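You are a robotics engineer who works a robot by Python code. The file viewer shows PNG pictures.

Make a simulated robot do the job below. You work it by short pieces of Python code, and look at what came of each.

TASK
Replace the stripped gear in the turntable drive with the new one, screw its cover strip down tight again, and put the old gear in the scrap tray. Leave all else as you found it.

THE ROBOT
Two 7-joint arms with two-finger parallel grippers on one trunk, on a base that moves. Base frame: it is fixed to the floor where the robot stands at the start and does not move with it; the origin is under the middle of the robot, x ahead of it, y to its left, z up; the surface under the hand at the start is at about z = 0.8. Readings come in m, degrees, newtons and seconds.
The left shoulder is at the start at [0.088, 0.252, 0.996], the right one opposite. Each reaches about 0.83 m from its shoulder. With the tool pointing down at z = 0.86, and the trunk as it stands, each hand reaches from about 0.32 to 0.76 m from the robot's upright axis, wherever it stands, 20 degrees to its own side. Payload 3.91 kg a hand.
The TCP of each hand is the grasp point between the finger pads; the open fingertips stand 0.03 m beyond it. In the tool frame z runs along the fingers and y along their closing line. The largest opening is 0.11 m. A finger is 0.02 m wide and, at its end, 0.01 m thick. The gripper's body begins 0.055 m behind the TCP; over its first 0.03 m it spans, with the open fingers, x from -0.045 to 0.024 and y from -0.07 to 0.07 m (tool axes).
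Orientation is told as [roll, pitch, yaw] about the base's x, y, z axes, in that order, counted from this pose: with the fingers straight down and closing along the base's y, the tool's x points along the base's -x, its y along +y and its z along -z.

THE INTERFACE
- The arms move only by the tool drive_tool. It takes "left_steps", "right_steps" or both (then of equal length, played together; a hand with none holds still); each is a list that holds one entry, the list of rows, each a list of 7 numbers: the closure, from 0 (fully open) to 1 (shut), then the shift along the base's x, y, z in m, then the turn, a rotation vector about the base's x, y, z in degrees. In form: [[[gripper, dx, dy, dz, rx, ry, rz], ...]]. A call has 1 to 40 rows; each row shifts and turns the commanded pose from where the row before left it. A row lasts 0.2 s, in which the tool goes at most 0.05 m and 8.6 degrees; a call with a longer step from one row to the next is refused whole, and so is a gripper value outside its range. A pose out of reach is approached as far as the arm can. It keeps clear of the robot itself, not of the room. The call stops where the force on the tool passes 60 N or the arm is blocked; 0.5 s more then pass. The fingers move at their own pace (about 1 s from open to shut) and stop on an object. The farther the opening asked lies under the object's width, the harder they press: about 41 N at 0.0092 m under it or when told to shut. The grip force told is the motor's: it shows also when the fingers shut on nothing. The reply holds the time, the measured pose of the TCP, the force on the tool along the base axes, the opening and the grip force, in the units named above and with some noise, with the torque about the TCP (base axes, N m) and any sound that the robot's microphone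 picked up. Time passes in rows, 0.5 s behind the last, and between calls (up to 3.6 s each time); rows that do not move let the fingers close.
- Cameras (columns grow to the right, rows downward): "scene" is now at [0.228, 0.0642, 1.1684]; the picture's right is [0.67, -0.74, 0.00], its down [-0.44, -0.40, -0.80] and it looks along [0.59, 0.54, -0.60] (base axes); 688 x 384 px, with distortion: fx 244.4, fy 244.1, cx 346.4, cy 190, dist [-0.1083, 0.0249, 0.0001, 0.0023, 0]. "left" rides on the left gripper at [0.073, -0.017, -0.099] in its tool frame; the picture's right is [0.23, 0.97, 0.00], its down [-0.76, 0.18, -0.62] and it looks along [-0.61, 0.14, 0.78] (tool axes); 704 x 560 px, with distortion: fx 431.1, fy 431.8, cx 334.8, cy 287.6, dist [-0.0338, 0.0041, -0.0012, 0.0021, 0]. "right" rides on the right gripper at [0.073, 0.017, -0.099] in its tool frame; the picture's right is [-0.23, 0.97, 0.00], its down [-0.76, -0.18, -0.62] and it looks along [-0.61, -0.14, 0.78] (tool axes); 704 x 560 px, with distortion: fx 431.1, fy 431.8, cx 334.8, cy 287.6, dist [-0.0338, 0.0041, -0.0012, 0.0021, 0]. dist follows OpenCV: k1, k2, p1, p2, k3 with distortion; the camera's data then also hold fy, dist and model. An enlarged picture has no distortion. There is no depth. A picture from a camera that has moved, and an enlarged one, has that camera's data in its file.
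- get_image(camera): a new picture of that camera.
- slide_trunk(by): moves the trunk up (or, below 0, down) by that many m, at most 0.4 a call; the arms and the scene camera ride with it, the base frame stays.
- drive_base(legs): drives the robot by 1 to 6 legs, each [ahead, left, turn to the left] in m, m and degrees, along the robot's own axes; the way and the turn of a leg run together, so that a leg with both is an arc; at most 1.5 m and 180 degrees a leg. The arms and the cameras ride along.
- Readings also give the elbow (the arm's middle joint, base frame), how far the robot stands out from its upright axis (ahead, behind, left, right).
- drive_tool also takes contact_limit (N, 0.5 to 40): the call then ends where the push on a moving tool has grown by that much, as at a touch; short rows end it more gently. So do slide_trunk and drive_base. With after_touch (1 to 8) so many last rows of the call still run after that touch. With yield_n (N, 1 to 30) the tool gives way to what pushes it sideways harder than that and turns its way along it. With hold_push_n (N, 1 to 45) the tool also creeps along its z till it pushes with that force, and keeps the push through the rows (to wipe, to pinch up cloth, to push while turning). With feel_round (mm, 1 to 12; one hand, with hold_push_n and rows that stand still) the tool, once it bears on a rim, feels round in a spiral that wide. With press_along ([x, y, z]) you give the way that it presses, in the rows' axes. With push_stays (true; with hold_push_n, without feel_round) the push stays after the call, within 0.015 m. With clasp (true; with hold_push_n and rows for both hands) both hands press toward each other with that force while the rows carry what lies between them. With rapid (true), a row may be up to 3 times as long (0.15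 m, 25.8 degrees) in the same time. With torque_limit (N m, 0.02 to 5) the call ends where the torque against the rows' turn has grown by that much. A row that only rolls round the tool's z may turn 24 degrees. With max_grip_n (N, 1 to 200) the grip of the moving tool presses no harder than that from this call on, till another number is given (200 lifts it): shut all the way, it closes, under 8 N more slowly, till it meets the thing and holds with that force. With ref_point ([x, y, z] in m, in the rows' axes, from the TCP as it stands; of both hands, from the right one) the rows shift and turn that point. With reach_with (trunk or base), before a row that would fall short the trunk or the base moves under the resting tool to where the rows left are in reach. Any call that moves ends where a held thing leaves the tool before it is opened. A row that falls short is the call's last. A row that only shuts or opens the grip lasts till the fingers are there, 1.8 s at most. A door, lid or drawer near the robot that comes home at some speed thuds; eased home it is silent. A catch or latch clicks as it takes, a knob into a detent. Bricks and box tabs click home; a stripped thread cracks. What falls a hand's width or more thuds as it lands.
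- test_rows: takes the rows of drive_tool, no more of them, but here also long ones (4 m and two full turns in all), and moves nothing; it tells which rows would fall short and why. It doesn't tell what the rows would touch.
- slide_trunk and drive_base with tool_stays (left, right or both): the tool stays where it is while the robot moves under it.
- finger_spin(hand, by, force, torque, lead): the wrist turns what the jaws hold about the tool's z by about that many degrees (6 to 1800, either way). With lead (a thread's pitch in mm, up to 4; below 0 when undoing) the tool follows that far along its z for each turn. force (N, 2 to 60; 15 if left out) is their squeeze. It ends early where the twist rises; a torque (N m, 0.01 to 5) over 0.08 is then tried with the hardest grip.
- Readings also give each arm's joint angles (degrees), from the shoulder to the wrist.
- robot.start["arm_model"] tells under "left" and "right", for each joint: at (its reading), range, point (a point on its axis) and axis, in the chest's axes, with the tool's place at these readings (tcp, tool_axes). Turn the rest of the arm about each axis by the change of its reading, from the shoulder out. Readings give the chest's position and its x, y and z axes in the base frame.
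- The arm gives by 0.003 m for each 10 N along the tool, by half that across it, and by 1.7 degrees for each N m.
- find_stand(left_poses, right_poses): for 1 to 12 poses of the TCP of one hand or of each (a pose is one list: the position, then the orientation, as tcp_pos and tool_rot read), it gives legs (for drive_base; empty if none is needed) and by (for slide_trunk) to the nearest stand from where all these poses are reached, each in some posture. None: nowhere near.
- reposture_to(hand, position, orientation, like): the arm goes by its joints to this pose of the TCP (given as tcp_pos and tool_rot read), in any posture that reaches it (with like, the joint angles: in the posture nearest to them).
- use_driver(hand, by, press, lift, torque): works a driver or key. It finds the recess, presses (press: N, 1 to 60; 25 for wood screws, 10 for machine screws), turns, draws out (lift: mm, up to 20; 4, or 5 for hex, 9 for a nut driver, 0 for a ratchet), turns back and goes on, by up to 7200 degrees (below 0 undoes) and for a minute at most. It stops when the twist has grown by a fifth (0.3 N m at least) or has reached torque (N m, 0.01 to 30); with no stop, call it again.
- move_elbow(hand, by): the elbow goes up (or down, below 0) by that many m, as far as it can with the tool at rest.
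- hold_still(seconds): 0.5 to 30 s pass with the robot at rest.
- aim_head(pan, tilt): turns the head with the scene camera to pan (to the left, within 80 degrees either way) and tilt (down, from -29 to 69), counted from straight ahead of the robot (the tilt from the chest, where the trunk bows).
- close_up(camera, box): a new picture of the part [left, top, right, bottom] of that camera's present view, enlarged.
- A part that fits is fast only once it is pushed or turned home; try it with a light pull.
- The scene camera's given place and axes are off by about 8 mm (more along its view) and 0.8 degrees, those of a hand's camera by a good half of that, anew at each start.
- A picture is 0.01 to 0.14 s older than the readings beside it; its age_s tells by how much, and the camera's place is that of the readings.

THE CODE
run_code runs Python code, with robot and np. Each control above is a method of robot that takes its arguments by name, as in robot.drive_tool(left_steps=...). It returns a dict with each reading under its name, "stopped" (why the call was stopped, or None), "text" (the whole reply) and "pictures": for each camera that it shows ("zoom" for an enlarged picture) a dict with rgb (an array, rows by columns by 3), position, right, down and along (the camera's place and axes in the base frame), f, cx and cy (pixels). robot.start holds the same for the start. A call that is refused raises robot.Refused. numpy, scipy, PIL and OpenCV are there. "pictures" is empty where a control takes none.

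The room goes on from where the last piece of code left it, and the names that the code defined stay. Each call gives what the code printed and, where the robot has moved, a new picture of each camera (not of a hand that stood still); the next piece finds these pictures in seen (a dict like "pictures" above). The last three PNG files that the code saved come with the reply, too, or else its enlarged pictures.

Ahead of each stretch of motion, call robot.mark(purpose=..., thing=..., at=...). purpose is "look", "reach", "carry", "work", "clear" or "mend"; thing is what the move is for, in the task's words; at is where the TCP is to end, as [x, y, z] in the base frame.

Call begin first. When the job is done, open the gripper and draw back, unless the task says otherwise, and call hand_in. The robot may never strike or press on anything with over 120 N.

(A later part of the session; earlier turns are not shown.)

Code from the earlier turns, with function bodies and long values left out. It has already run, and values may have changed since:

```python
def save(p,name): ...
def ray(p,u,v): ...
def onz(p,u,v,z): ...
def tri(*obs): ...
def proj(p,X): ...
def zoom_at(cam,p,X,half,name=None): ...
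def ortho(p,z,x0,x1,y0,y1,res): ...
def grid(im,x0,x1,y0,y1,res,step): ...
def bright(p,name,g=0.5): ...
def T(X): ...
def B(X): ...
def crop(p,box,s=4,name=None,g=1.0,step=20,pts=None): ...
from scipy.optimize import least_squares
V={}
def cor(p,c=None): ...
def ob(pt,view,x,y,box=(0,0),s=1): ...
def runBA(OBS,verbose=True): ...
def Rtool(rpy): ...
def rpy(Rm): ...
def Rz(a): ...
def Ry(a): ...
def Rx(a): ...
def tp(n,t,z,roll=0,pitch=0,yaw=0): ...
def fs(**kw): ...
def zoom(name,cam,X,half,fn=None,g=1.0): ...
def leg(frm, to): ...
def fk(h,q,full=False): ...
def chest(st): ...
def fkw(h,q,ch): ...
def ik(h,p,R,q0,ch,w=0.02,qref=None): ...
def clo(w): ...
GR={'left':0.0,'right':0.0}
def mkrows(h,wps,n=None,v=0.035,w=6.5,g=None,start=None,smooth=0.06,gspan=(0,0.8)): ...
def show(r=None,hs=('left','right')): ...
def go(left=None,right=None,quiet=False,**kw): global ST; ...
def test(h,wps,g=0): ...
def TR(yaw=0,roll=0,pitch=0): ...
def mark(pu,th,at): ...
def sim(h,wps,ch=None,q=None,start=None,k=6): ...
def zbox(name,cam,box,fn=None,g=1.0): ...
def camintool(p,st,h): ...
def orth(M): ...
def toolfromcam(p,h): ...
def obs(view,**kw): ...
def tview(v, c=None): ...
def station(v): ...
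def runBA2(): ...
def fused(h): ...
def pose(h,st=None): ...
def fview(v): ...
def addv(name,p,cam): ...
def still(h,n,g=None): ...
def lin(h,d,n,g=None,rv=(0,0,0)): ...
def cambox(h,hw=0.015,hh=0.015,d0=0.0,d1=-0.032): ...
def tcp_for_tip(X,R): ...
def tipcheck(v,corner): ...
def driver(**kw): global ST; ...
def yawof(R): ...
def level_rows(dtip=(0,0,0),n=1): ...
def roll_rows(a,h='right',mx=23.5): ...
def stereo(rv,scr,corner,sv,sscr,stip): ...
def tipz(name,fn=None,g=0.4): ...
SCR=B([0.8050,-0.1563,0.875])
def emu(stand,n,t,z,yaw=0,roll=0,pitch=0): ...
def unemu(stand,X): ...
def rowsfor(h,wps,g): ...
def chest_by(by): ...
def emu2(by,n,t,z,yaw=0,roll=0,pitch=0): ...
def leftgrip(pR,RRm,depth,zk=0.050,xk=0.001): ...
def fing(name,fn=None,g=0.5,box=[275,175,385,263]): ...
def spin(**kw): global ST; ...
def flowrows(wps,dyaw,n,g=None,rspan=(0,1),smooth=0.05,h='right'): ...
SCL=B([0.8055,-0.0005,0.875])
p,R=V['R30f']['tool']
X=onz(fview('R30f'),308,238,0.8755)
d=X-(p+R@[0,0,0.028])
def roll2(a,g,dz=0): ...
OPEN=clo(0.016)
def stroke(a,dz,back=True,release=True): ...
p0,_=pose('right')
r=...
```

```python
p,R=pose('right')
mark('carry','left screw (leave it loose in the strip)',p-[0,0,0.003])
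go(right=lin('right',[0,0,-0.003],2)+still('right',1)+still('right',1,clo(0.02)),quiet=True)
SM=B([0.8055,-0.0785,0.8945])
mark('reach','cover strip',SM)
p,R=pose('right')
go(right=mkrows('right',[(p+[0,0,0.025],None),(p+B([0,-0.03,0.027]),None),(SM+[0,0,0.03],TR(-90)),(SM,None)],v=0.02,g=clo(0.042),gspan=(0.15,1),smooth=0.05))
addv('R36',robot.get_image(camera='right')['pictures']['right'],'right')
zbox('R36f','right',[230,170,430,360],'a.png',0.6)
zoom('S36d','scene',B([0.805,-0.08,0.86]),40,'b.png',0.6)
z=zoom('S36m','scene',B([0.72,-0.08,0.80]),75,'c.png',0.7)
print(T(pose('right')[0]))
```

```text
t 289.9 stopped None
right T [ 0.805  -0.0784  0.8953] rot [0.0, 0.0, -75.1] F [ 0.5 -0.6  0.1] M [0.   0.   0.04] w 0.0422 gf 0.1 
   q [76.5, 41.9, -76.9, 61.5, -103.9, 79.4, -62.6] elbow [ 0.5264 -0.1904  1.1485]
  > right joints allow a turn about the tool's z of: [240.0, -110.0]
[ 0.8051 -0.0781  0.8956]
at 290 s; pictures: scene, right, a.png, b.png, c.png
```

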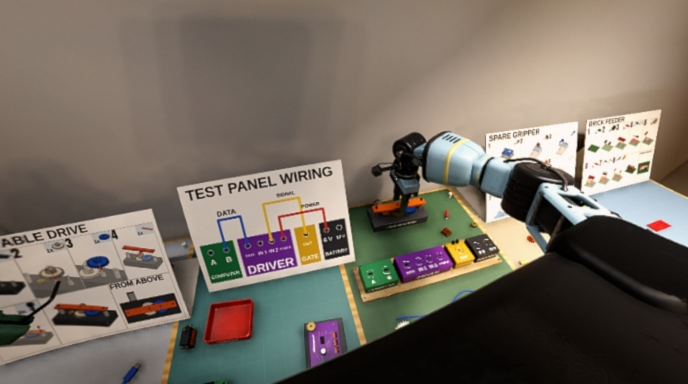

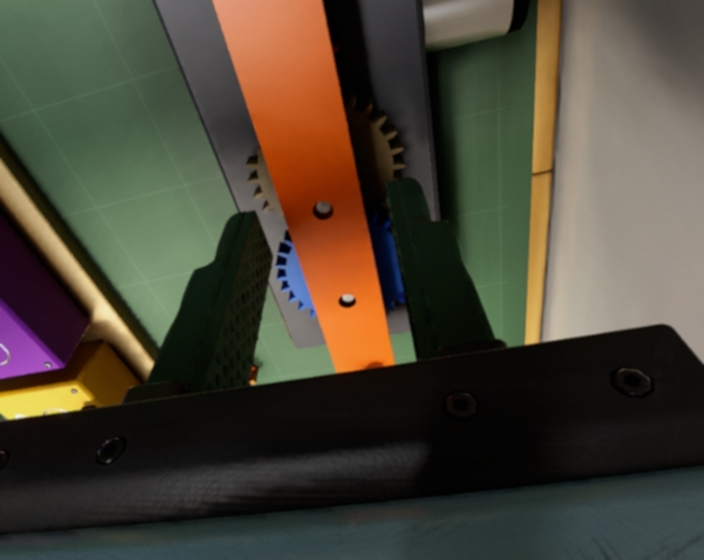

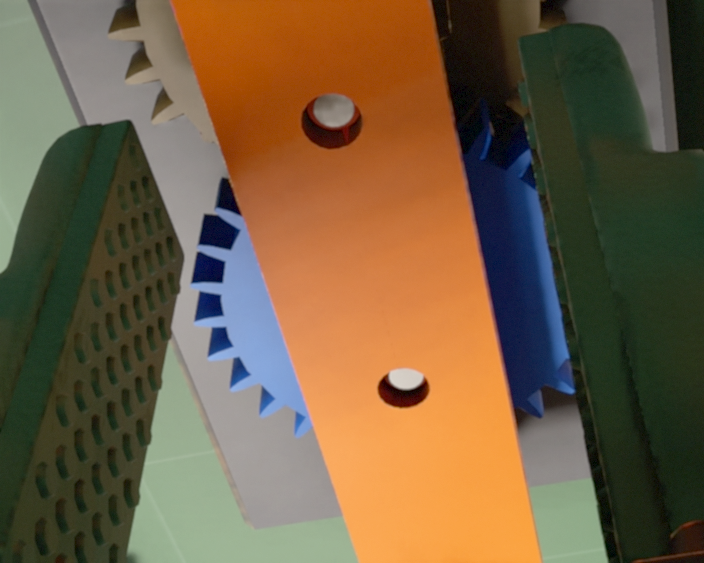

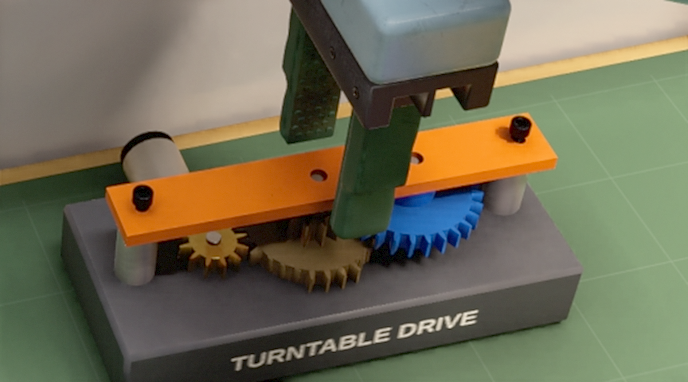

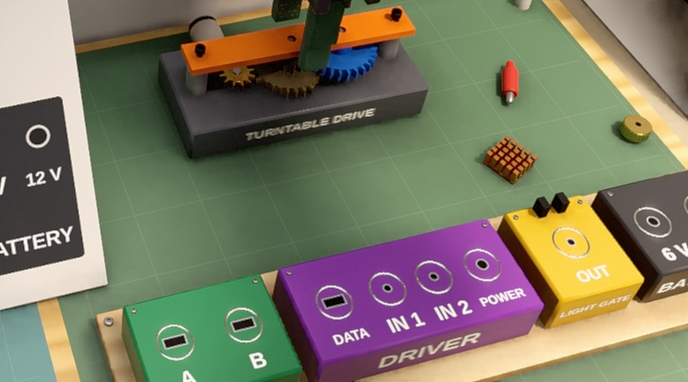

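```python
c=cor('S36m')
print('drive FL,FR',T(onz(c,195,159,0.8)),T(onz(c,423,114,0.8)),'sink',T(onz(c,483,160,0.805)),T(onz(c,512,183,0.8)),'driver box back',T(onz(c,280,268,0.848)),T(onz(c,489,219,0.848)),'board back',T(onz(c,97,315,0.81)),'fork',T(onz(c,540,200,0.86)))
p,R=V['R36f']['tool']; c=fview('R36f')
for uv in ((332,121),(403.5,388),(171,0),(357,560),(431,0),(541,560)):
    X=onz(c,*uv,0.87); print(T(X),(X-p)@R)
go(right=lin('right',B([0.0003,0,-0.0008]),1)+still('right',2,1.0),max_grip_n=20)
STRIP0=pose('right'); print(T(STRIP0[0]),rpy(STRIP0[1]))
zbox('R37f','right',[230,170,430,360],'a.png',0.6); addv('R37',robot.get_image(camera='right')['pictures']['right'],'right')
mark('carry','cover strip',B([0.708,-0.025,0.831]))
r=go(right=lin('right',[0,0,0.012],4),contact_limit=4)
zbox('R38f','right',[230,170,430,360],'b.png',0.6); addv('R38',robot.get_image(camera='right')['pictures']['right'],'right')
zoom('S38d','scene',B([0.805,-0.08,0.86]),40,'c.png',0.6)
STRIP1=pose('right'); print(T(STRIP1[0]),rpy(STRIP1[1]))
```

```text
drive FL,FR [0.7671 0.0119 0.8   ] [ 0.7657 -0.174   0.8   ] sink [ 0.7109 -0.1932  0.805 ] [ 0.69   -0.2061  0.8   ] driver box back [0.6374 0.0017 0.848 ] [ 0.6389 -0.1451  0.848 ] board back [0.6546 0.1172 0.81  ] fork [ 0.6374 -0.1777  0.86  ]
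[ 0.8058 -0.0714  0.87  ] [0.0067 0.0007 0.0256]
[ 0.8053 -0.1107  0.87  ] [-0.0327  0.0003  0.0256]
[ 0.7932 -0.0543  0.87  ] [ 0.0238 -0.0119  0.0256]
[ 0.7919 -0.1413  0.87  ] [-0.0633 -0.0131  0.0257]
[ 0.8189 -0.0602  0.87  ] [0.0179 0.0139 0.0256]
[ 0.8177 -0.1473  0.87  ] [-0.0692  0.0127  0.0256]
t 291.4 stopped None
right T [ 0.8057 -0.0801  0.8955] rot [0.1, -0.1, -75.1] F [ 0.3 -0.3  0.3] M [-0.03  0.03  0.03] w 0.0254 gf 19.1 
   q [76.5, 41.7, -76.9, 61.0, -103.9, 79.3, -62.8] elbow [ 0.5266 -0.1902  1.1487]
  > left_mean force: [-0.06, 0.51, -0.17]
  > right_mean force: [-0.06, 0.36, 0.69]
  > right joints allow a turn about the tool's z of: [240.0, -110.0]
[ 0.8059 -0.0787  0.895 ] [  0.0077  -0.0645 -75.0798]
t 292.7 stopped None
right T [ 0.8068 -0.0803  0.9064] rot [-0.1, 0.2, -75.2] F [-1.  -0.5 -2.3] M [ 0.14 -0.01 -0.04] w 0.0256 gf 20.1 
   q [77.4, 42.3, -76.5, 62.2, -103.5, 80.5, -62.4] elbow [ 0.5266 -0.1908  1.1564]
  > right joints allow a turn about the tool's z of: [240.0, -110.0]
[ 0.8069 -0.0791  0.9064] [ -0.0998   0.1786 -75.1272]
at 293 s; pictures: scene, right, a.png, b.png, c.png
```

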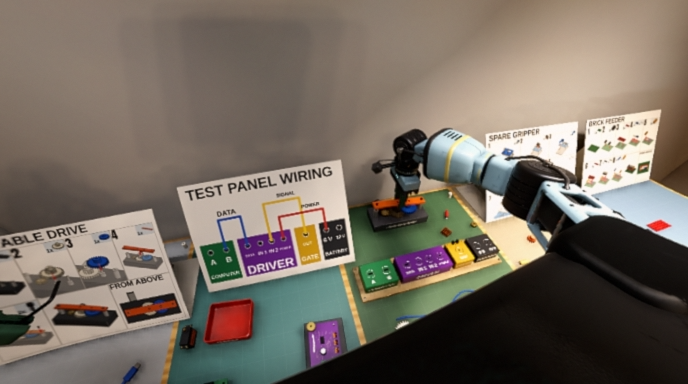

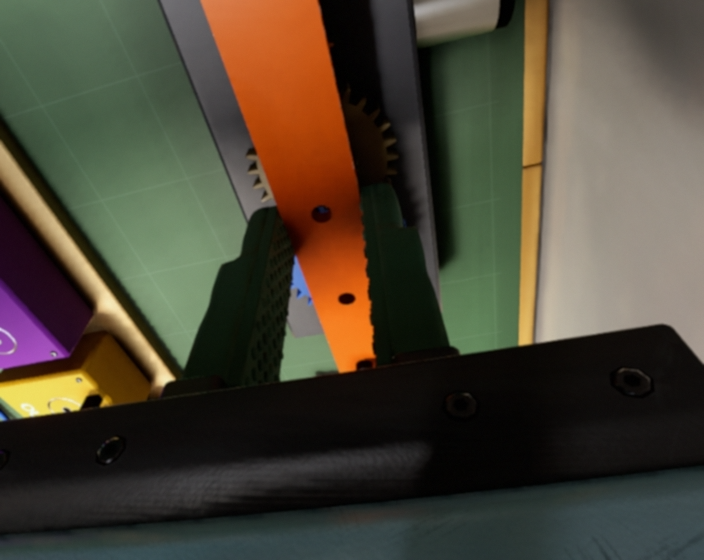

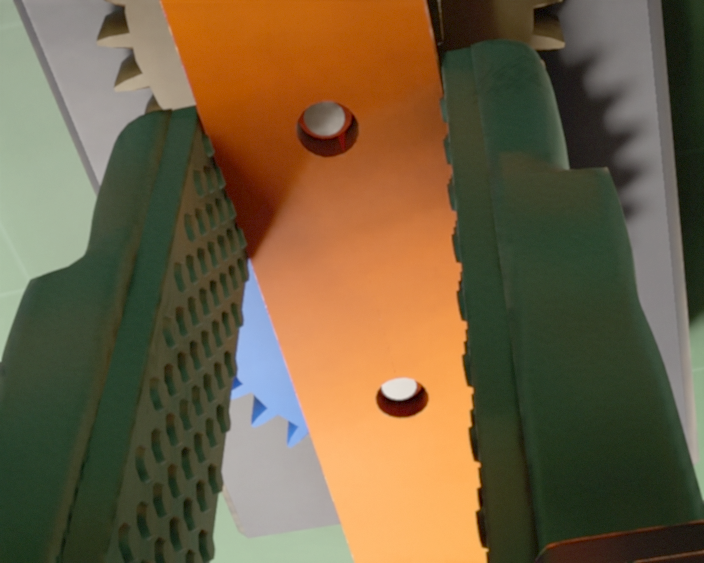

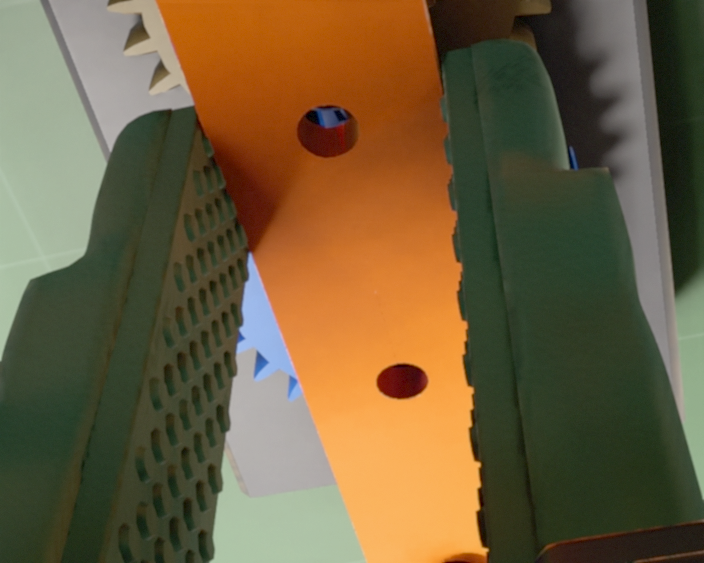

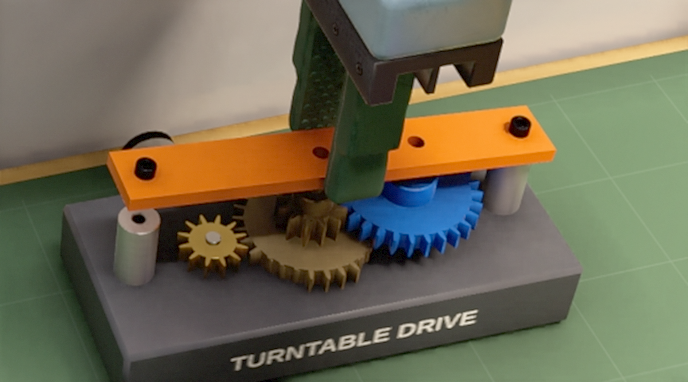

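```python
zoom('S38t','scene',SCR+[0,0,0.0],20,'a.png',0.5)
mark('mend','cover strip (right screw still caught)',STRIP0[0])
r=go(right=lin('right',[0,0,-0.012],5),contact_limit=7)
zbox('R39f','right',[230,170,430,360],'b.png',0.6)
zoom('S39d','scene',B([0.805,-0.08,0.86]),40,'c.png',0.6)
print(T(pose('right')[0]))
```

```text
t 294.0 stopped None
right T [ 0.8057 -0.0771  0.8964] rot [0.0, -0.3, -75.2] F [ 1.2 -0.   1.1] M [-0.1  -0.02 -0.01] w 0.0256 gf 20.5 
   q [76.6, 41.7, -76.9, 61.1, -104.1, 79.5, -62.7] elbow [ 0.5261 -0.1914  1.1526]
  > right joints allow a turn about the tool's z of: [240.0, -110.0]
[ 0.8063 -0.0779  0.896 ]
at 294 s; pictures: scene, right, a.png, b.png, c.png
```

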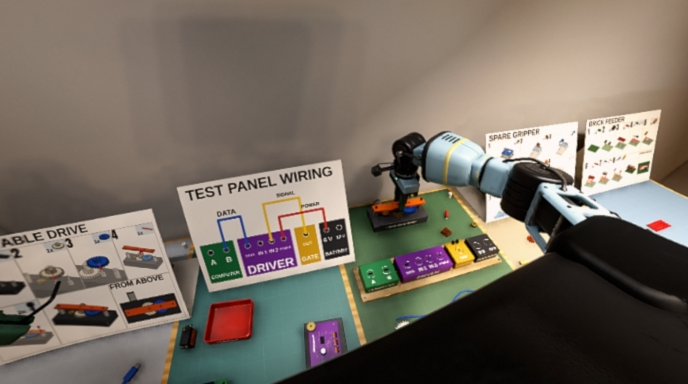

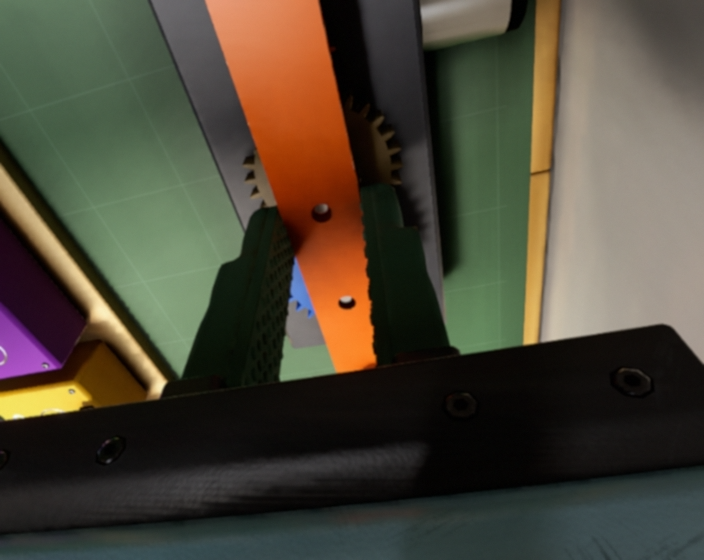

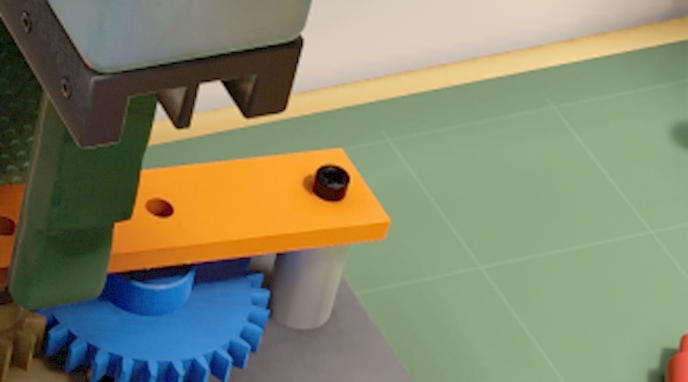

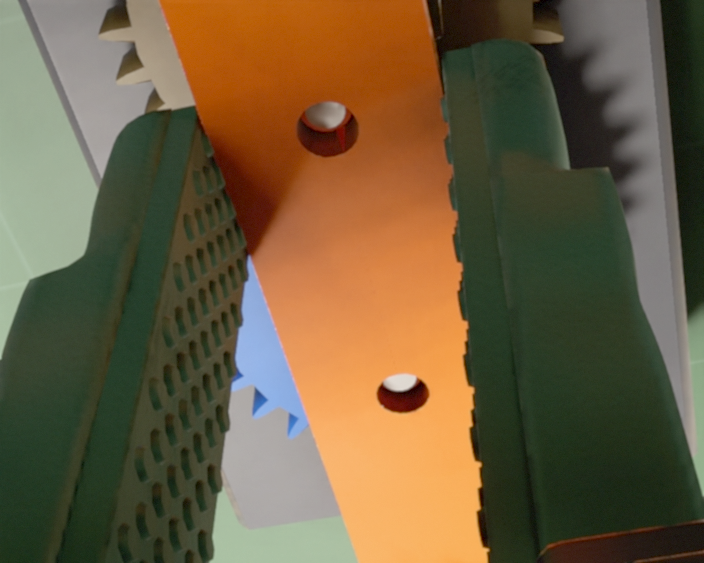

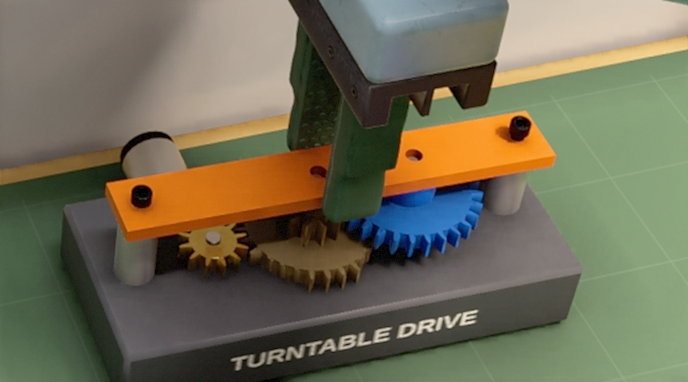

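```python
go(right=still('right',1,clo(0.036)),quiet=True)
p,R=pose('right'); SCR=B([0.8055,-0.1565,0.875])
mark('mend','right screw of the cover strip (still caught)',SCR+[0,0,0.029])
go(right=mkrows('right',[(p+[0,0,0.03],None),(SCR+[0,0,0.052],TR(-115)),(SCR+[0,0,0.0285],None)],v=0.022,g=clo(0.02),gspan=(0.3,1),smooth=0.05))
fing('R40f','a.png'); print(T(pose('right')[0]))
zoom('S40d','scene',B([0.805,-0.08,0.86]),40,'b.png',0.6)
zoom('S40t','scene',SCL,20,'c.png',0.5)
```

```text
t 296.8 stopped None
right T [ 0.8054 -0.1568  0.9041] rot [0.0, 0.3, -100.0] F [0.2 0.8 0.1] M [ 0.   -0.02 -0.02] w 0.0204 gf 0.0 
   q [75.7, 47.4, -74.0, 57.1, -102.2, 79.3, -47.8] elbow [ 0.5095 -0.2194  1.1555]
  > right joints allow a turn about the tool's z of: [220.0, -120.0]
[ 0.8055 -0.1563  0.9039]
at 297 s; pictures: scene, right, a.png, b.png, c.png
```

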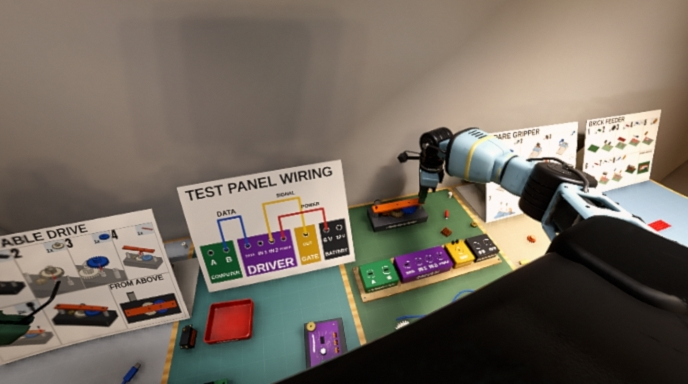

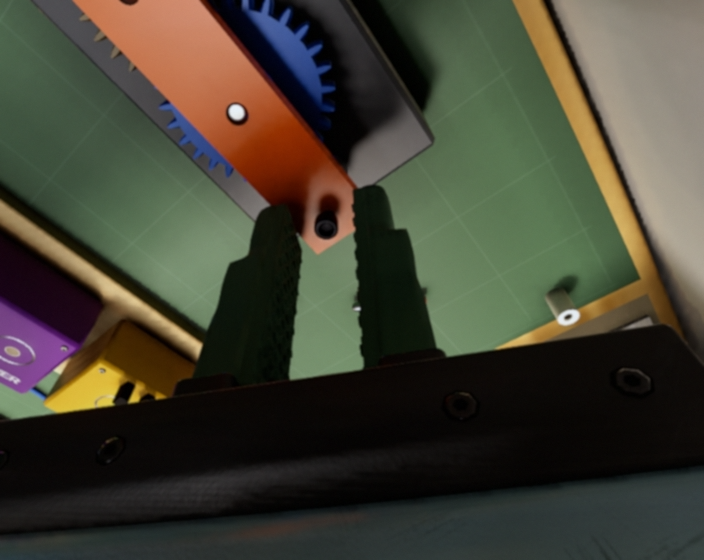

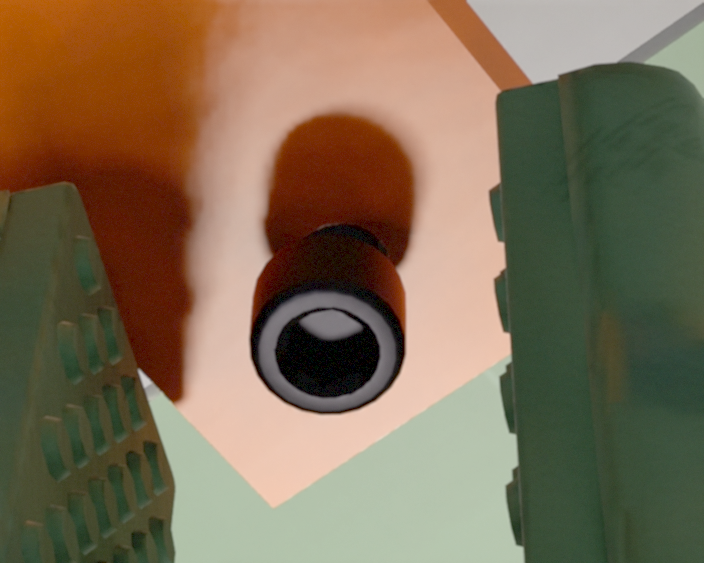

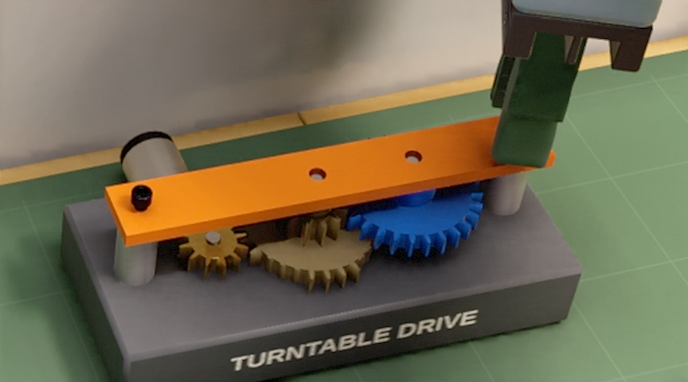

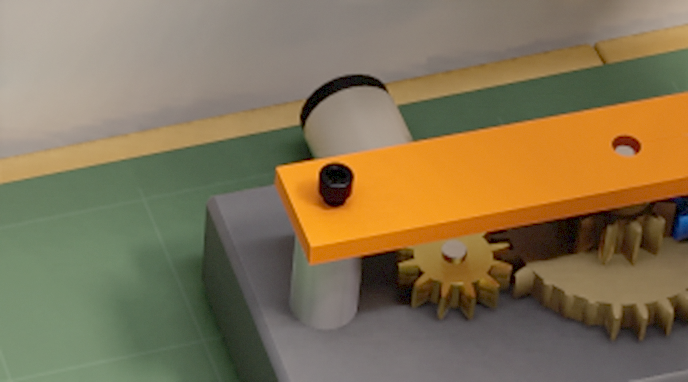

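```python
go(right=still('right',1,1.0)+lin('right',[0,0,0.002],2,g=1.0)+still('right',3,1.0),max_grip_n=18)
fing('R41f','a.png'); print(T(pose('right')[0]))
go(right=roll2(90,1.0)+still('right',3))
fing('R42f','b.png'); print(T(pose('right')[0]))
zoom('S42t','scene',SCR+[0,0,0.005],20,'c.png',0.5)
```

```text
t 299.2 stopped None
right T [ 0.8045 -0.1574  0.9073] rot [0.0, 0.3, -100.0] F [-0.8 -0.1  0.2] M [0.03 0.01 0.02] w 0.0073 gf 21.2 
   q [75.9, 47.5, -74.0, 57.3, -102.1, 79.6, -47.7] elbow [ 0.5107 -0.2216  1.1569]
  > left_mean force: [-0.06, -0.02, -0.14]
  > right_mean force: [-0.53, 0.23, -1.01]
  > right joints allow a turn about the tool's z of: [220.0, -120.0]
[ 0.8055 -0.1566  0.906 ]
t 301.1 stopped None
right T [ 0.8049 -0.1572  0.9071] rot [-0.2, 0.3, -10.0] F [-0.1  0.1  0.2] M [-0.01 -0.01  0.  ] w 0.0073 gf 21.5 
   q [77.6, 47.4, -77.4, 56.8, -100.3, 78.8, -137.7] elbow [ 0.5112 -0.2219  1.1618]
  > left_mean force: [0.22, 0.04, -0.27]
  > right_mean force: [-0.06, -0.34, -0.07]
  > right joints allow a turn about the tool's z of: [310.0, -30.0]
[ 0.8056 -0.1564  0.9055]
at 301 s; pictures: scene, right, a.png, b.png, c.png
```

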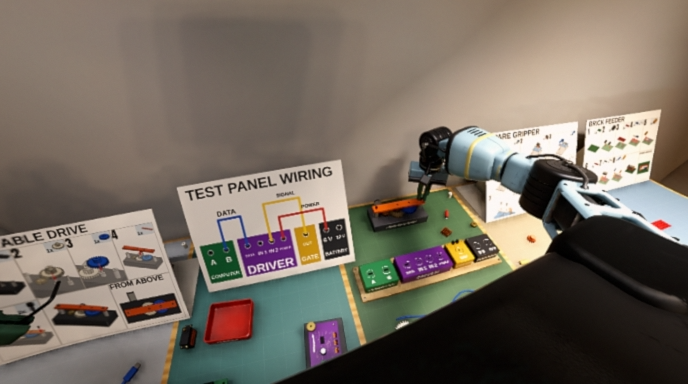

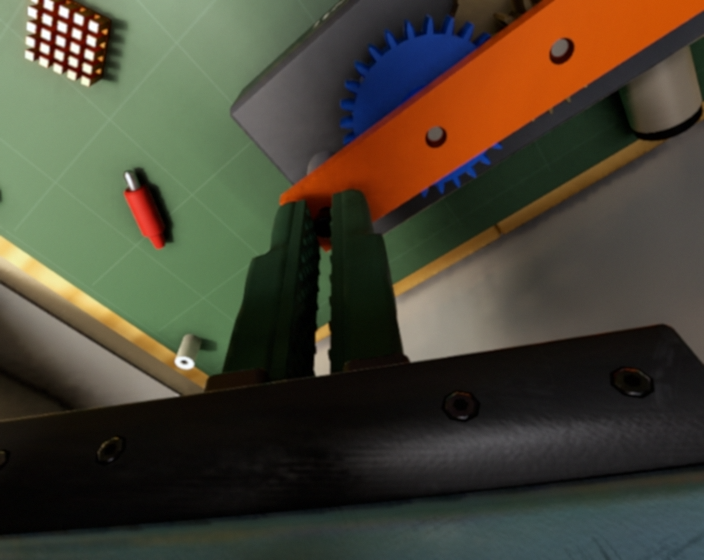

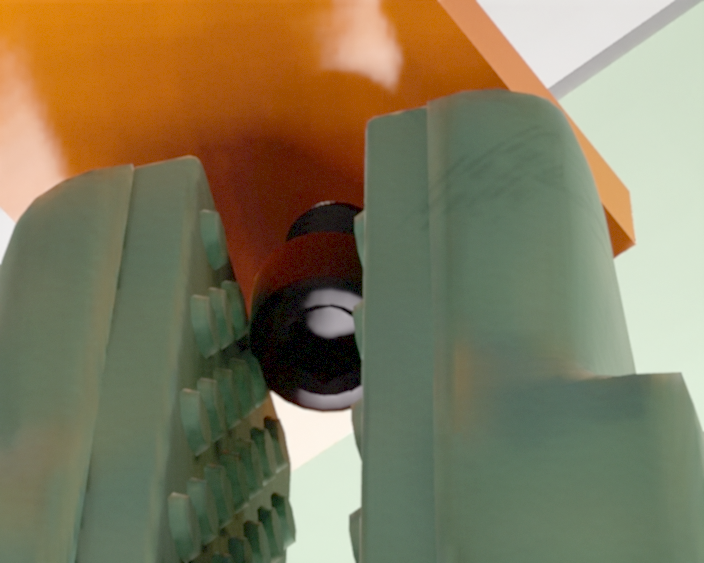

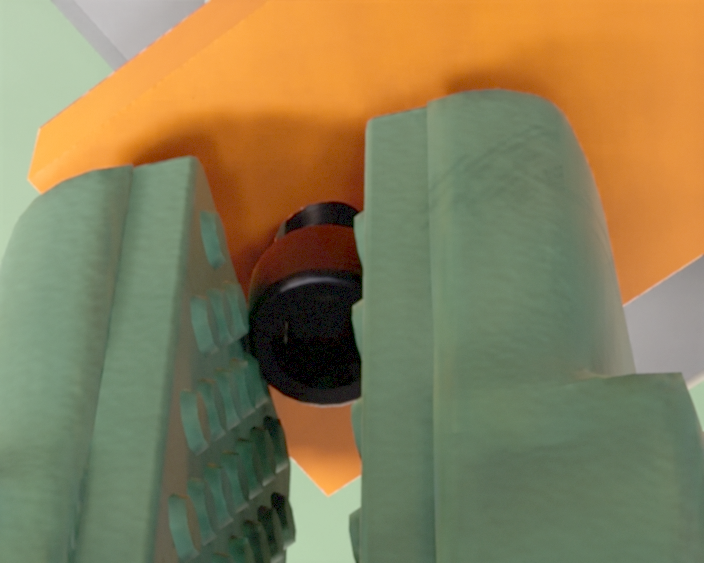

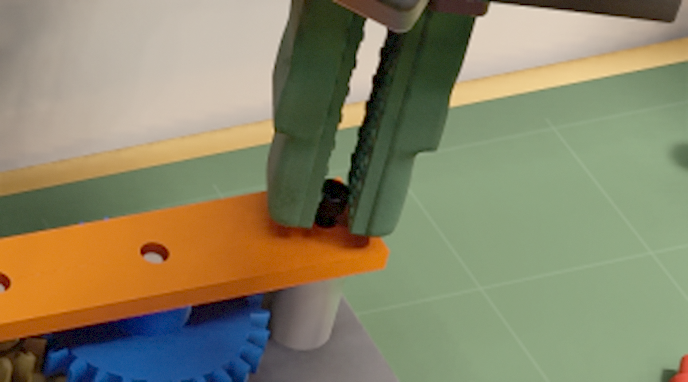

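```python
go(right=still('right',1,clo(0.02)),quiet=True)
p,R=pose('right'); SM=B([0.8058,-0.0785,0.894])
mark('reach','cover strip',SM)
go(right=mkrows('right',[(p+[0,0,0.025],None),(p+B([0,0.03,0.027]),TR(-50)),(SM+[0,0,0.03],TR(-90.4)),(SM,None)],v=0.02,g=clo(0.04),gspan=(0.15,1),smooth=0.05),quiet=True)
go(right=still('right',2,1.0),max_grip_n=200)
STRIP0=pose('right'); print(T(STRIP0[0]),rpy(STRIP0[1]))
zbox('R43f','right',[230,170,430,360]); addv('R43',robot.get_image(camera='right')['pictures']['right'],'right')
zoom('S43d','scene',B([0.805,-0.08,0.86]),40,'a.png',0.6)
mark('carry','cover strip',B([0.708,-0.025,0.831]))
r=go(right=lin('right',[0,0,0.011],4)+still('right',2),contact_limit=10)
zbox('R44f','right',[230,170,430,360],'b.png',0.6); addv('R44',robot.get_image(camera='right')['pictures']['right'],'right')
zoom('S44d','scene',B([0.805,-0.08,0.86]),40,'c.png',0.6)
STRIP1=pose('right'); print(T(STRIP1[0]),rpy(STRIP1[1]))
```

```text
t 306.3 stopped None
right T [ 0.8058 -0.0791  0.8938] rot [0.1, 0.2, -75.3] F [0.2 0.1 0.1] M [ 0.01 -0.01  0.01] w 0.0248 gf 41.0 
   q [75.5, 41.8, -75.2, 61.2, -104.8, 79.5, -62.9] elbow [ 0.5217 -0.1912  1.146 ]
  > left_mean force: [0.04, 0.33, -0.16]
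  > right_mean force: [-0.2, -0.1, -0.02]
  > right joints allow a turn about the tool's z of: [240.0, -110.0]
[ 0.8055 -0.0791  0.894 ] [  0.118    0.219  -75.2493]
t 307.7 stopped None
right T [ 0.8057 -0.0798  0.9069] rot [0.1, 0.2, -75.3] F [-1.4  0.3 -1.3] M [0.   0.   0.01] w 0.0248 gf 40.7 
   q [76.4, 42.5, -75.0, 62.6, -104.6, 80.8, -62.3] elbow [ 0.524  -0.1953  1.1525]
  > left_mean force: [-0.15, 0.08, -0.18]
  > right_mean force: [-0.17, -0.47, -0.04]
  > right joints allow a turn about the tool's z of: [240.0, -110.0]
[ 0.8056 -0.0795  0.9058] [  0.1613   0.2098 -75.2726]
at 308 s; pictures: scene, right, a.png, b.png, c.png
```

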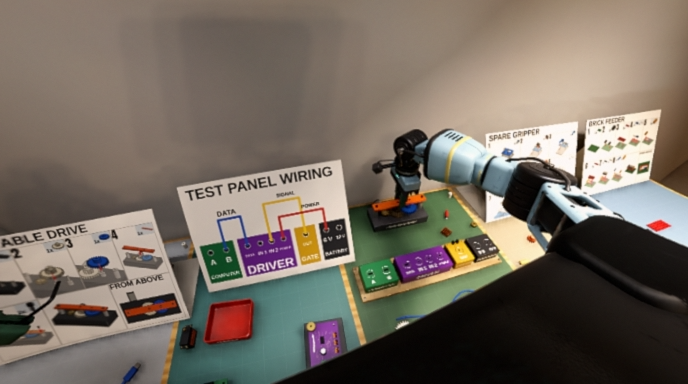

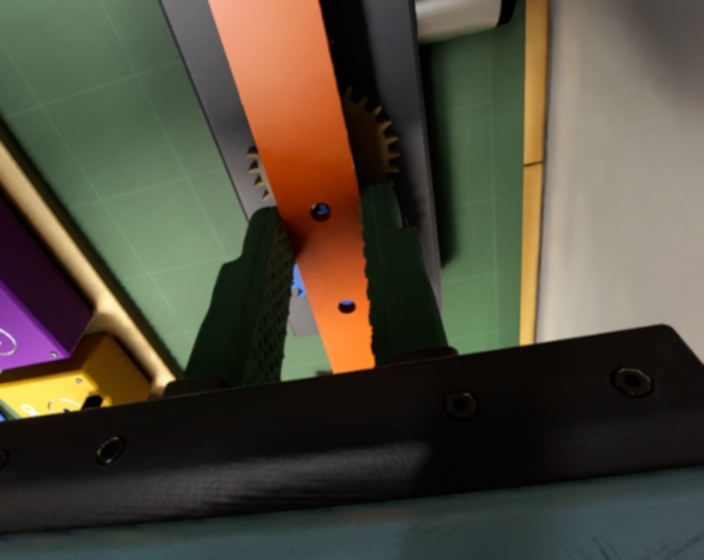

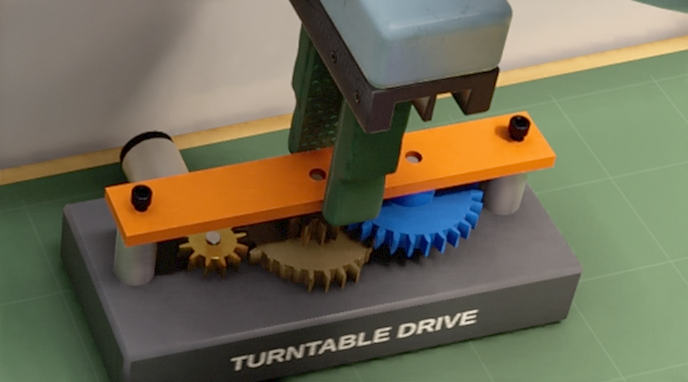

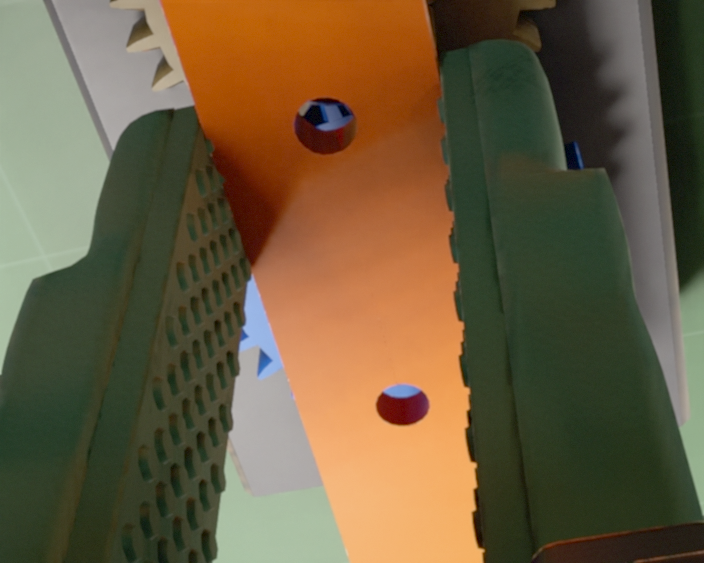

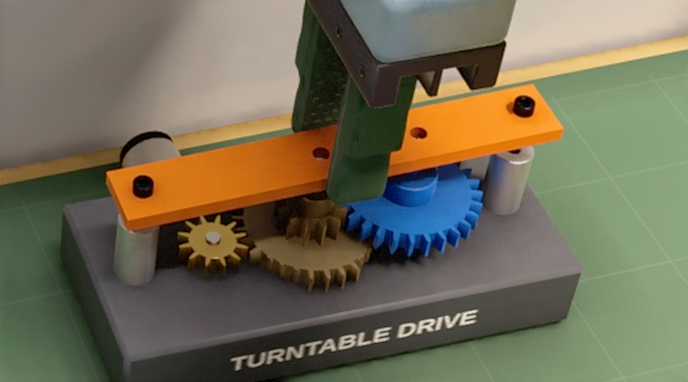

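```python
p,R=pose('right'); SP=B([0.708,-0.025,0.83])
mark('carry','cover strip (to the mat)',SP)
go(right=mkrows('right',[(p+[0,0,0.022],None),(B([0.72,-0.032,0.925]),TR(-90.4)),(SP+[0,0,0.05],None),(SP+[0,0,0.012],None)],v=0.022,smooth=0.05))
r=go(right=lin('right',[0,0,-0.014],7),contact_limit=6)
print(T(pose('right')[0]))
zoom('S45m','scene',B([0.72,-0.04,0.80]),50,'a.png',0.7)
zoom('S45d','scene',B([0.805,-0.08,0.85]),36,'b.png',0.6)
zbox('R45f','right',[230,170,430,360],'c.png',0.6)
```

```text
t 310.5 stopped None
right T [ 0.7087 -0.0239  0.8418] rot [-0.4, -0.2, -75.3] F [ 0.4  0.2 -1.1] M [ 0.04 -0.03  0.  ] w 0.0248 gf 41.0 
   q [66.5, 47.6, -78.2, 86.1, -111.5, 75.6, -42.3] elbow [ 0.4897 -0.2229  1.1217]
  > right joints allow a turn about the tool's z of: [220.0, -130.0]
t 312.3 stopped None
right T [ 0.7076 -0.0246  0.8293] rot [-0.2, 0.2, -75.4] F [-0.4  1.2  3.5] M [ 0.25 -0.07  0.04] w 0.0248 gf 41.1 
   q [65.5, 47.1, -78.4, 84.9, -111.8, 74.1, -42.8] elbow [ 0.4859 -0.2196  1.115 ]
  > right joints allow a turn about the tool's z of: [240.0, -130.0]
[ 0.7077 -0.0239  0.8299]
at 312 s; pictures: scene, right, a.png, b.png, c.png
```

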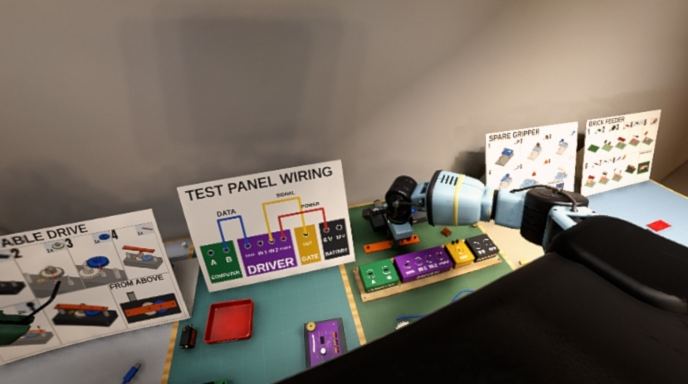

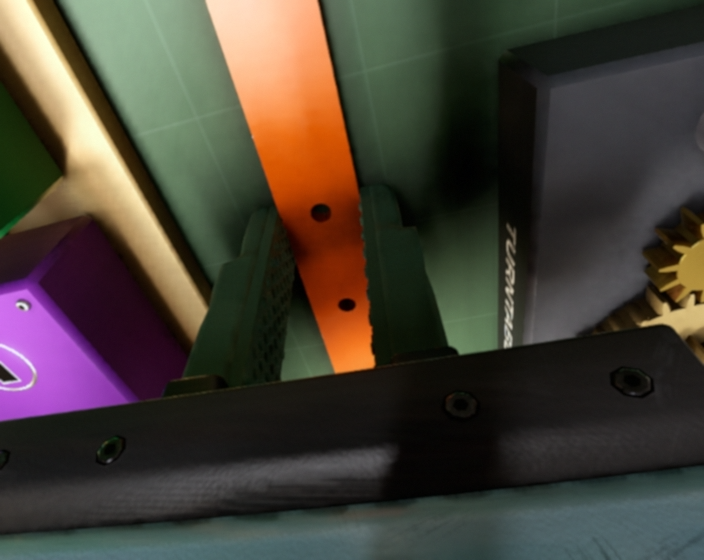

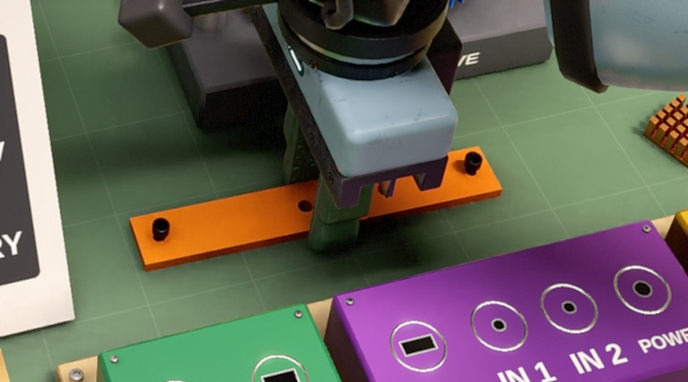

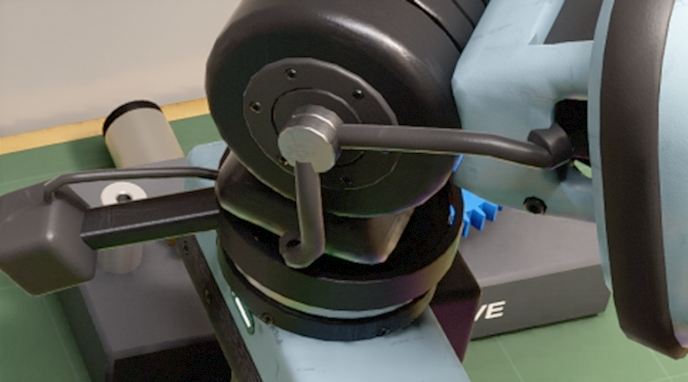

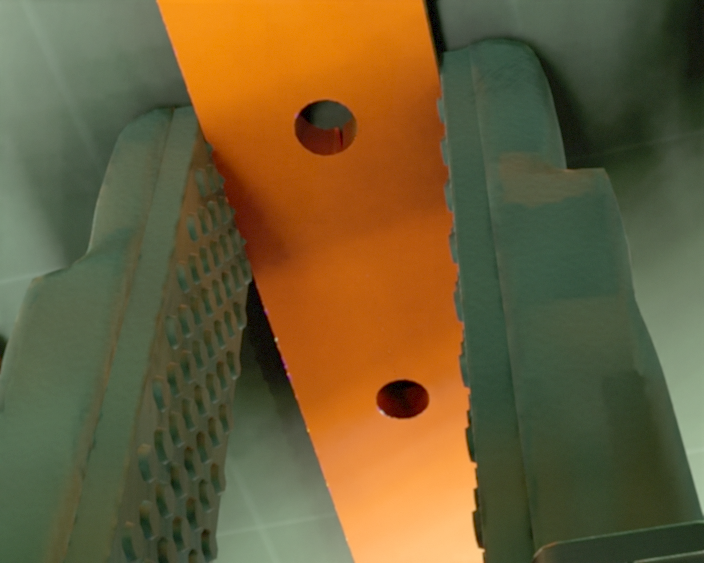

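```python
STRIPM=pose('right')
BG=B([0.8055,-0.112,0.86]); OG=B([0.8058,-0.072,0.86])
mark('reach','blue gear',BG+[0,0,0.025])
rows=lin('right',[0,0,0.002],1)+still('right',1,clo(0.038)); GR['right']=clo(0.038)
p,R=STRIPM
rows+=mkrows('right',[(p+[0,0,0.06],None),(B([0.74,-0.05,0.925]),None),(BG+[0,0,0.06],TR(-90)),(BG+[0,0,0.045],None)],v=0.028,start=(p,R),smooth=0.05)
go(right=rows)
addv('R46',robot.get_image(camera='right')['pictures']['right'],'right')
zbox('R46f','right',[210,50,450,290],'a.png',0.55)
zoom('S46d','scene',B([0.805,-0.08,0.85]),30,'b.png',0.6)
zoom('S46m','scene',B([0.72,-0.04,0.80]),50,'c.png',0.7)
print(T(pose('right')[0]))
```

```text
t 315.3 stopped None
right T [ 0.8065 -0.1129  0.9062] rot [0.2, -0.2, -75.3] F [-0.4  0.5  0.3] M [ 0.02 -0.01 -0.02] w 0.0379 gf 0.3 
   q [75.7, 44.8, -73.7, 61.0, -104.6, 80.8, -66.3] elbow [ 0.5161 -0.2039  1.1503]
  > right joints allow a turn about the tool's z of: [240.0, -100.0]
[ 0.8062 -0.1122  0.9059]
at 315 s; pictures: scene, right, a.png, b.png, c.png
```

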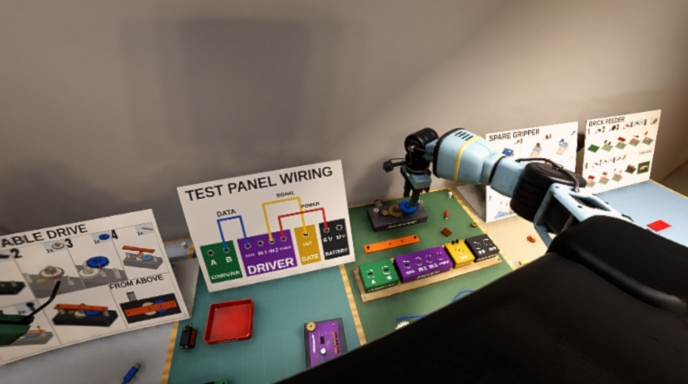

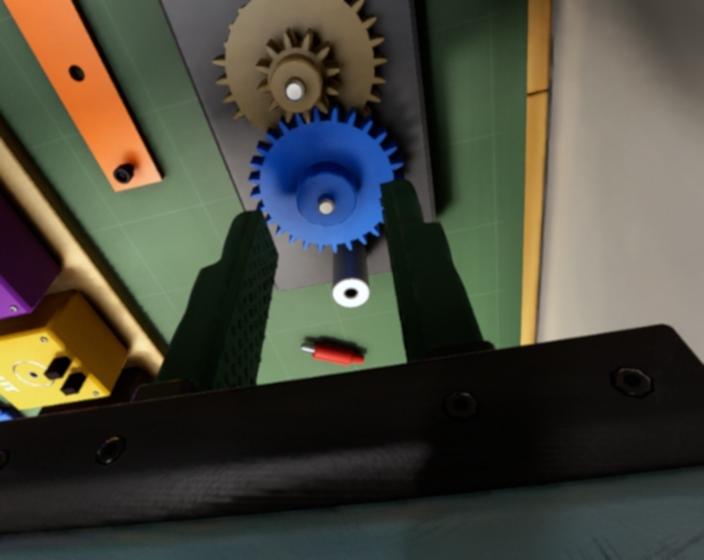

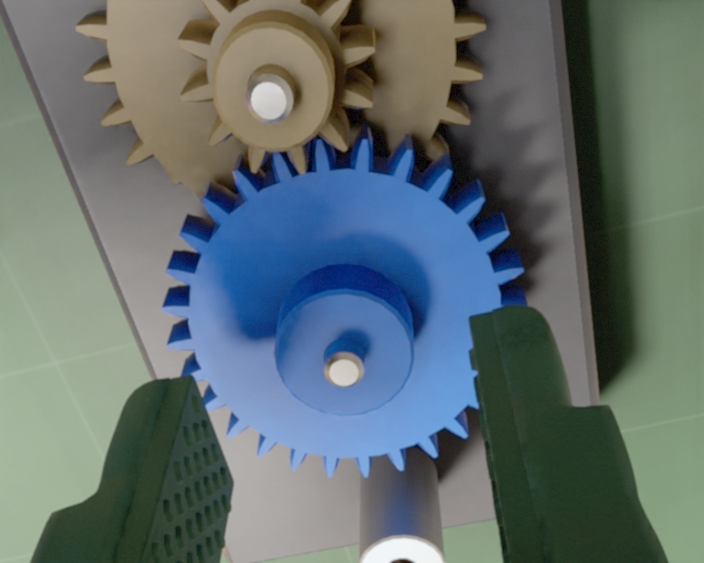

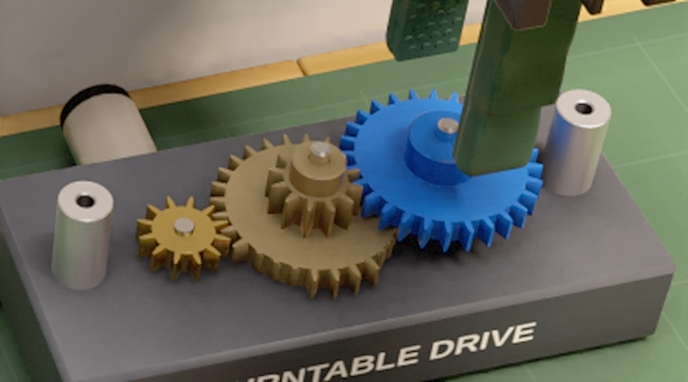

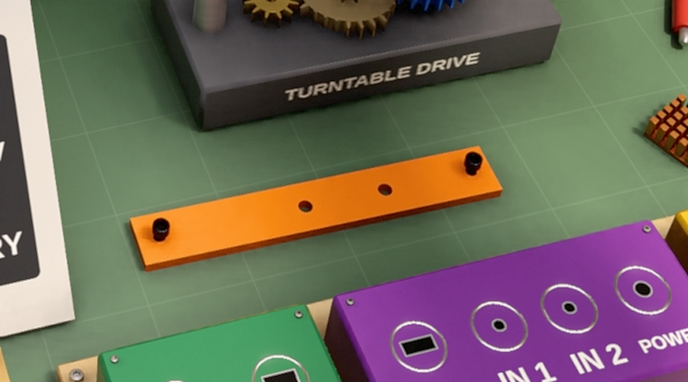

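```python
c=fview('R46f'); s=cor('S46d')
S1_,e=tri((c,268,101),(s,319,149)); print(T(S1_),e)
S2_,e=tri((c,343,372),(s,448,124)); print(T(S2_),e)
print('post',[ (T(a),b) for a,b in [tri((fview('R46'),351,292.5),(s,584,108))]])
def onaxis(c,u,v,A):
    o,d=ray(c,u,v); s=((A-o)[:2]@d[:2])/(d[:2]@d[:2]); return o+s*d
A2=onz(c,343,372,0.8675); A1=onz(c,268,101,0.8675); print(T(A1),T(A2),np.linalg.norm(A1-A2))
def fitcircle(c,pts,A):
    def res(x): return [np.linalg.norm((onz(c,*uv,x[0])-A)[:2])-x[1] for uv in pts]
    s=least_squares(res,[0.85,0.01]); return s.x,np.abs(s.fun).max()
print('blue hub top',fitcircle(c,[(276,351),(413,349),(345,289),(345,414)],A2))
print('blue wheel top root',fitcircle(c,[(188,312),(345,169),(345,458),(500,300)],A2))
print('blue tips',fitcircle(c,[(163,308),(331,477),(366,477),(525,270),(321,143),(363,139)],A2))
print('old hub top',fitcircle(c,[(214,88),(333,85),(273,26),(273,151)],A1))
print('old pinion tips',fitcircle(c,[(179,40),(181,97),(211,144),(255,173),(305,172),(346,149),(373,104),(374,47)],A1))
print('old wheel tips',fitcircle(c,[(76,28),(84,79),(102,123),(127,163),(486,25),(483,77),(470,123)],A1))
```

```text
[ 0.8064 -0.0714  0.8671] [0.0005, 0.0005]
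[ 0.8062 -0.1113  0.8677] [0.0002, 0.0002]
post [(array([ 0.8062, -0.1554,  0.8634]), [0.0001, 0.0001])]
[ 0.8063 -0.0719  0.8675] [ 0.8062 -0.1116  0.8675] 0.039761779113661674
blue hub top (array([0.8619, 0.0107]), np.float64(0.0002266481031398468))
blue wheel top root (array([0.8529, 0.0254]), np.float64(7.946748087739666e-05))
blue tips (array([0.853 , 0.0296]), np.float64(0.0004778545159546989))
old hub top (array([0.8623, 0.0077]), np.float64(0.00042919900655000436))
old pinion tips (array([0.8538, 0.0138]), np.float64(0.00043781044938157043))
old wheel tips (array([0.8396, 0.0304]), np.float64(0.00024830333578067243))
at 315 s; pictures: none, as the robot has not moved
```

```python
p,R=pose('right')
go(right=mkrows('right',[(np.r_[A2[:2],0.8845],TR(-90))],v=0.012,g=clo(0.032)),quiet=True)
zbox('R47f','right',[210,90,450,330],'a.png',0.55)
go(right=still('right',2,1.0),max_grip_n=25)
BLUE0=pose('right'); print(T(BLUE0[0]),rpy(BLUE0[1]))
zbox('R48f','right',[210,90,450,330],'b.png',0.55); addv('R48',robot.get_image(camera='right')['pictures']['right'],'right')
mark('carry','blue gear (to the mat)',B([0.712,-0.152,0.84]))
r=go(right=lin('right',[0,0,0.027],7),contact_limit=6)
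BLUE1=pose('right'); print(T(BLUE1[0]),rpy(BLUE1[1]))
zbox('R49f','right',[210,90,450,330],'a.png',0.55); addv('R49',robot.get_image(camera='right')['pictures']['right'],'right')
zoom('S49d','scene',B([0.805,-0.08,0.86]),30,'c.png',0.6)
```

```text
t 317.6 stopped None
right T [ 0.8057 -0.1135  0.8836] rot [0.1, -0.3, -74.8] F [-0.6 -0.   0.4] M [ 0.01  0.01 -0.02] w 0.0214 gf 23.1 
   q [74.1, 43.3, -74.1, 58.4, -105.0, 78.5, -67.7] elbow [ 0.5157 -0.197   1.1427]
  > left_mean force: [0.1, -0.28, -0.11]
  > right_mean force: [0.18, -0.08, 0.15]
  > right joints allow a turn about the tool's z of: [240.0, -100.0]
[ 0.8056 -0.1126  0.8836] [  0.0583  -0.2479 -74.7786]
t 319.5 stopped None
right T [ 0.8058 -0.1115  0.9111] rot [0.1, -0.3, -74.8] F [0.3 0.  1.1] M [ 0.05 -0.03  0.  ] w 0.0214 gf 23.5 
   q [76.1, 44.9, -73.6, 61.5, -104.5, 81.5, -66.4] elbow [ 0.5185 -0.2077  1.1552]
  > right joints allow a turn about the tool's z of: [240.0, -100.0]
[ 0.8056 -0.1111  0.9104] [ -0.0152  -0.2642 -74.7989]
at 320 s; pictures: scene, right, b.png, a.png, c.png
```

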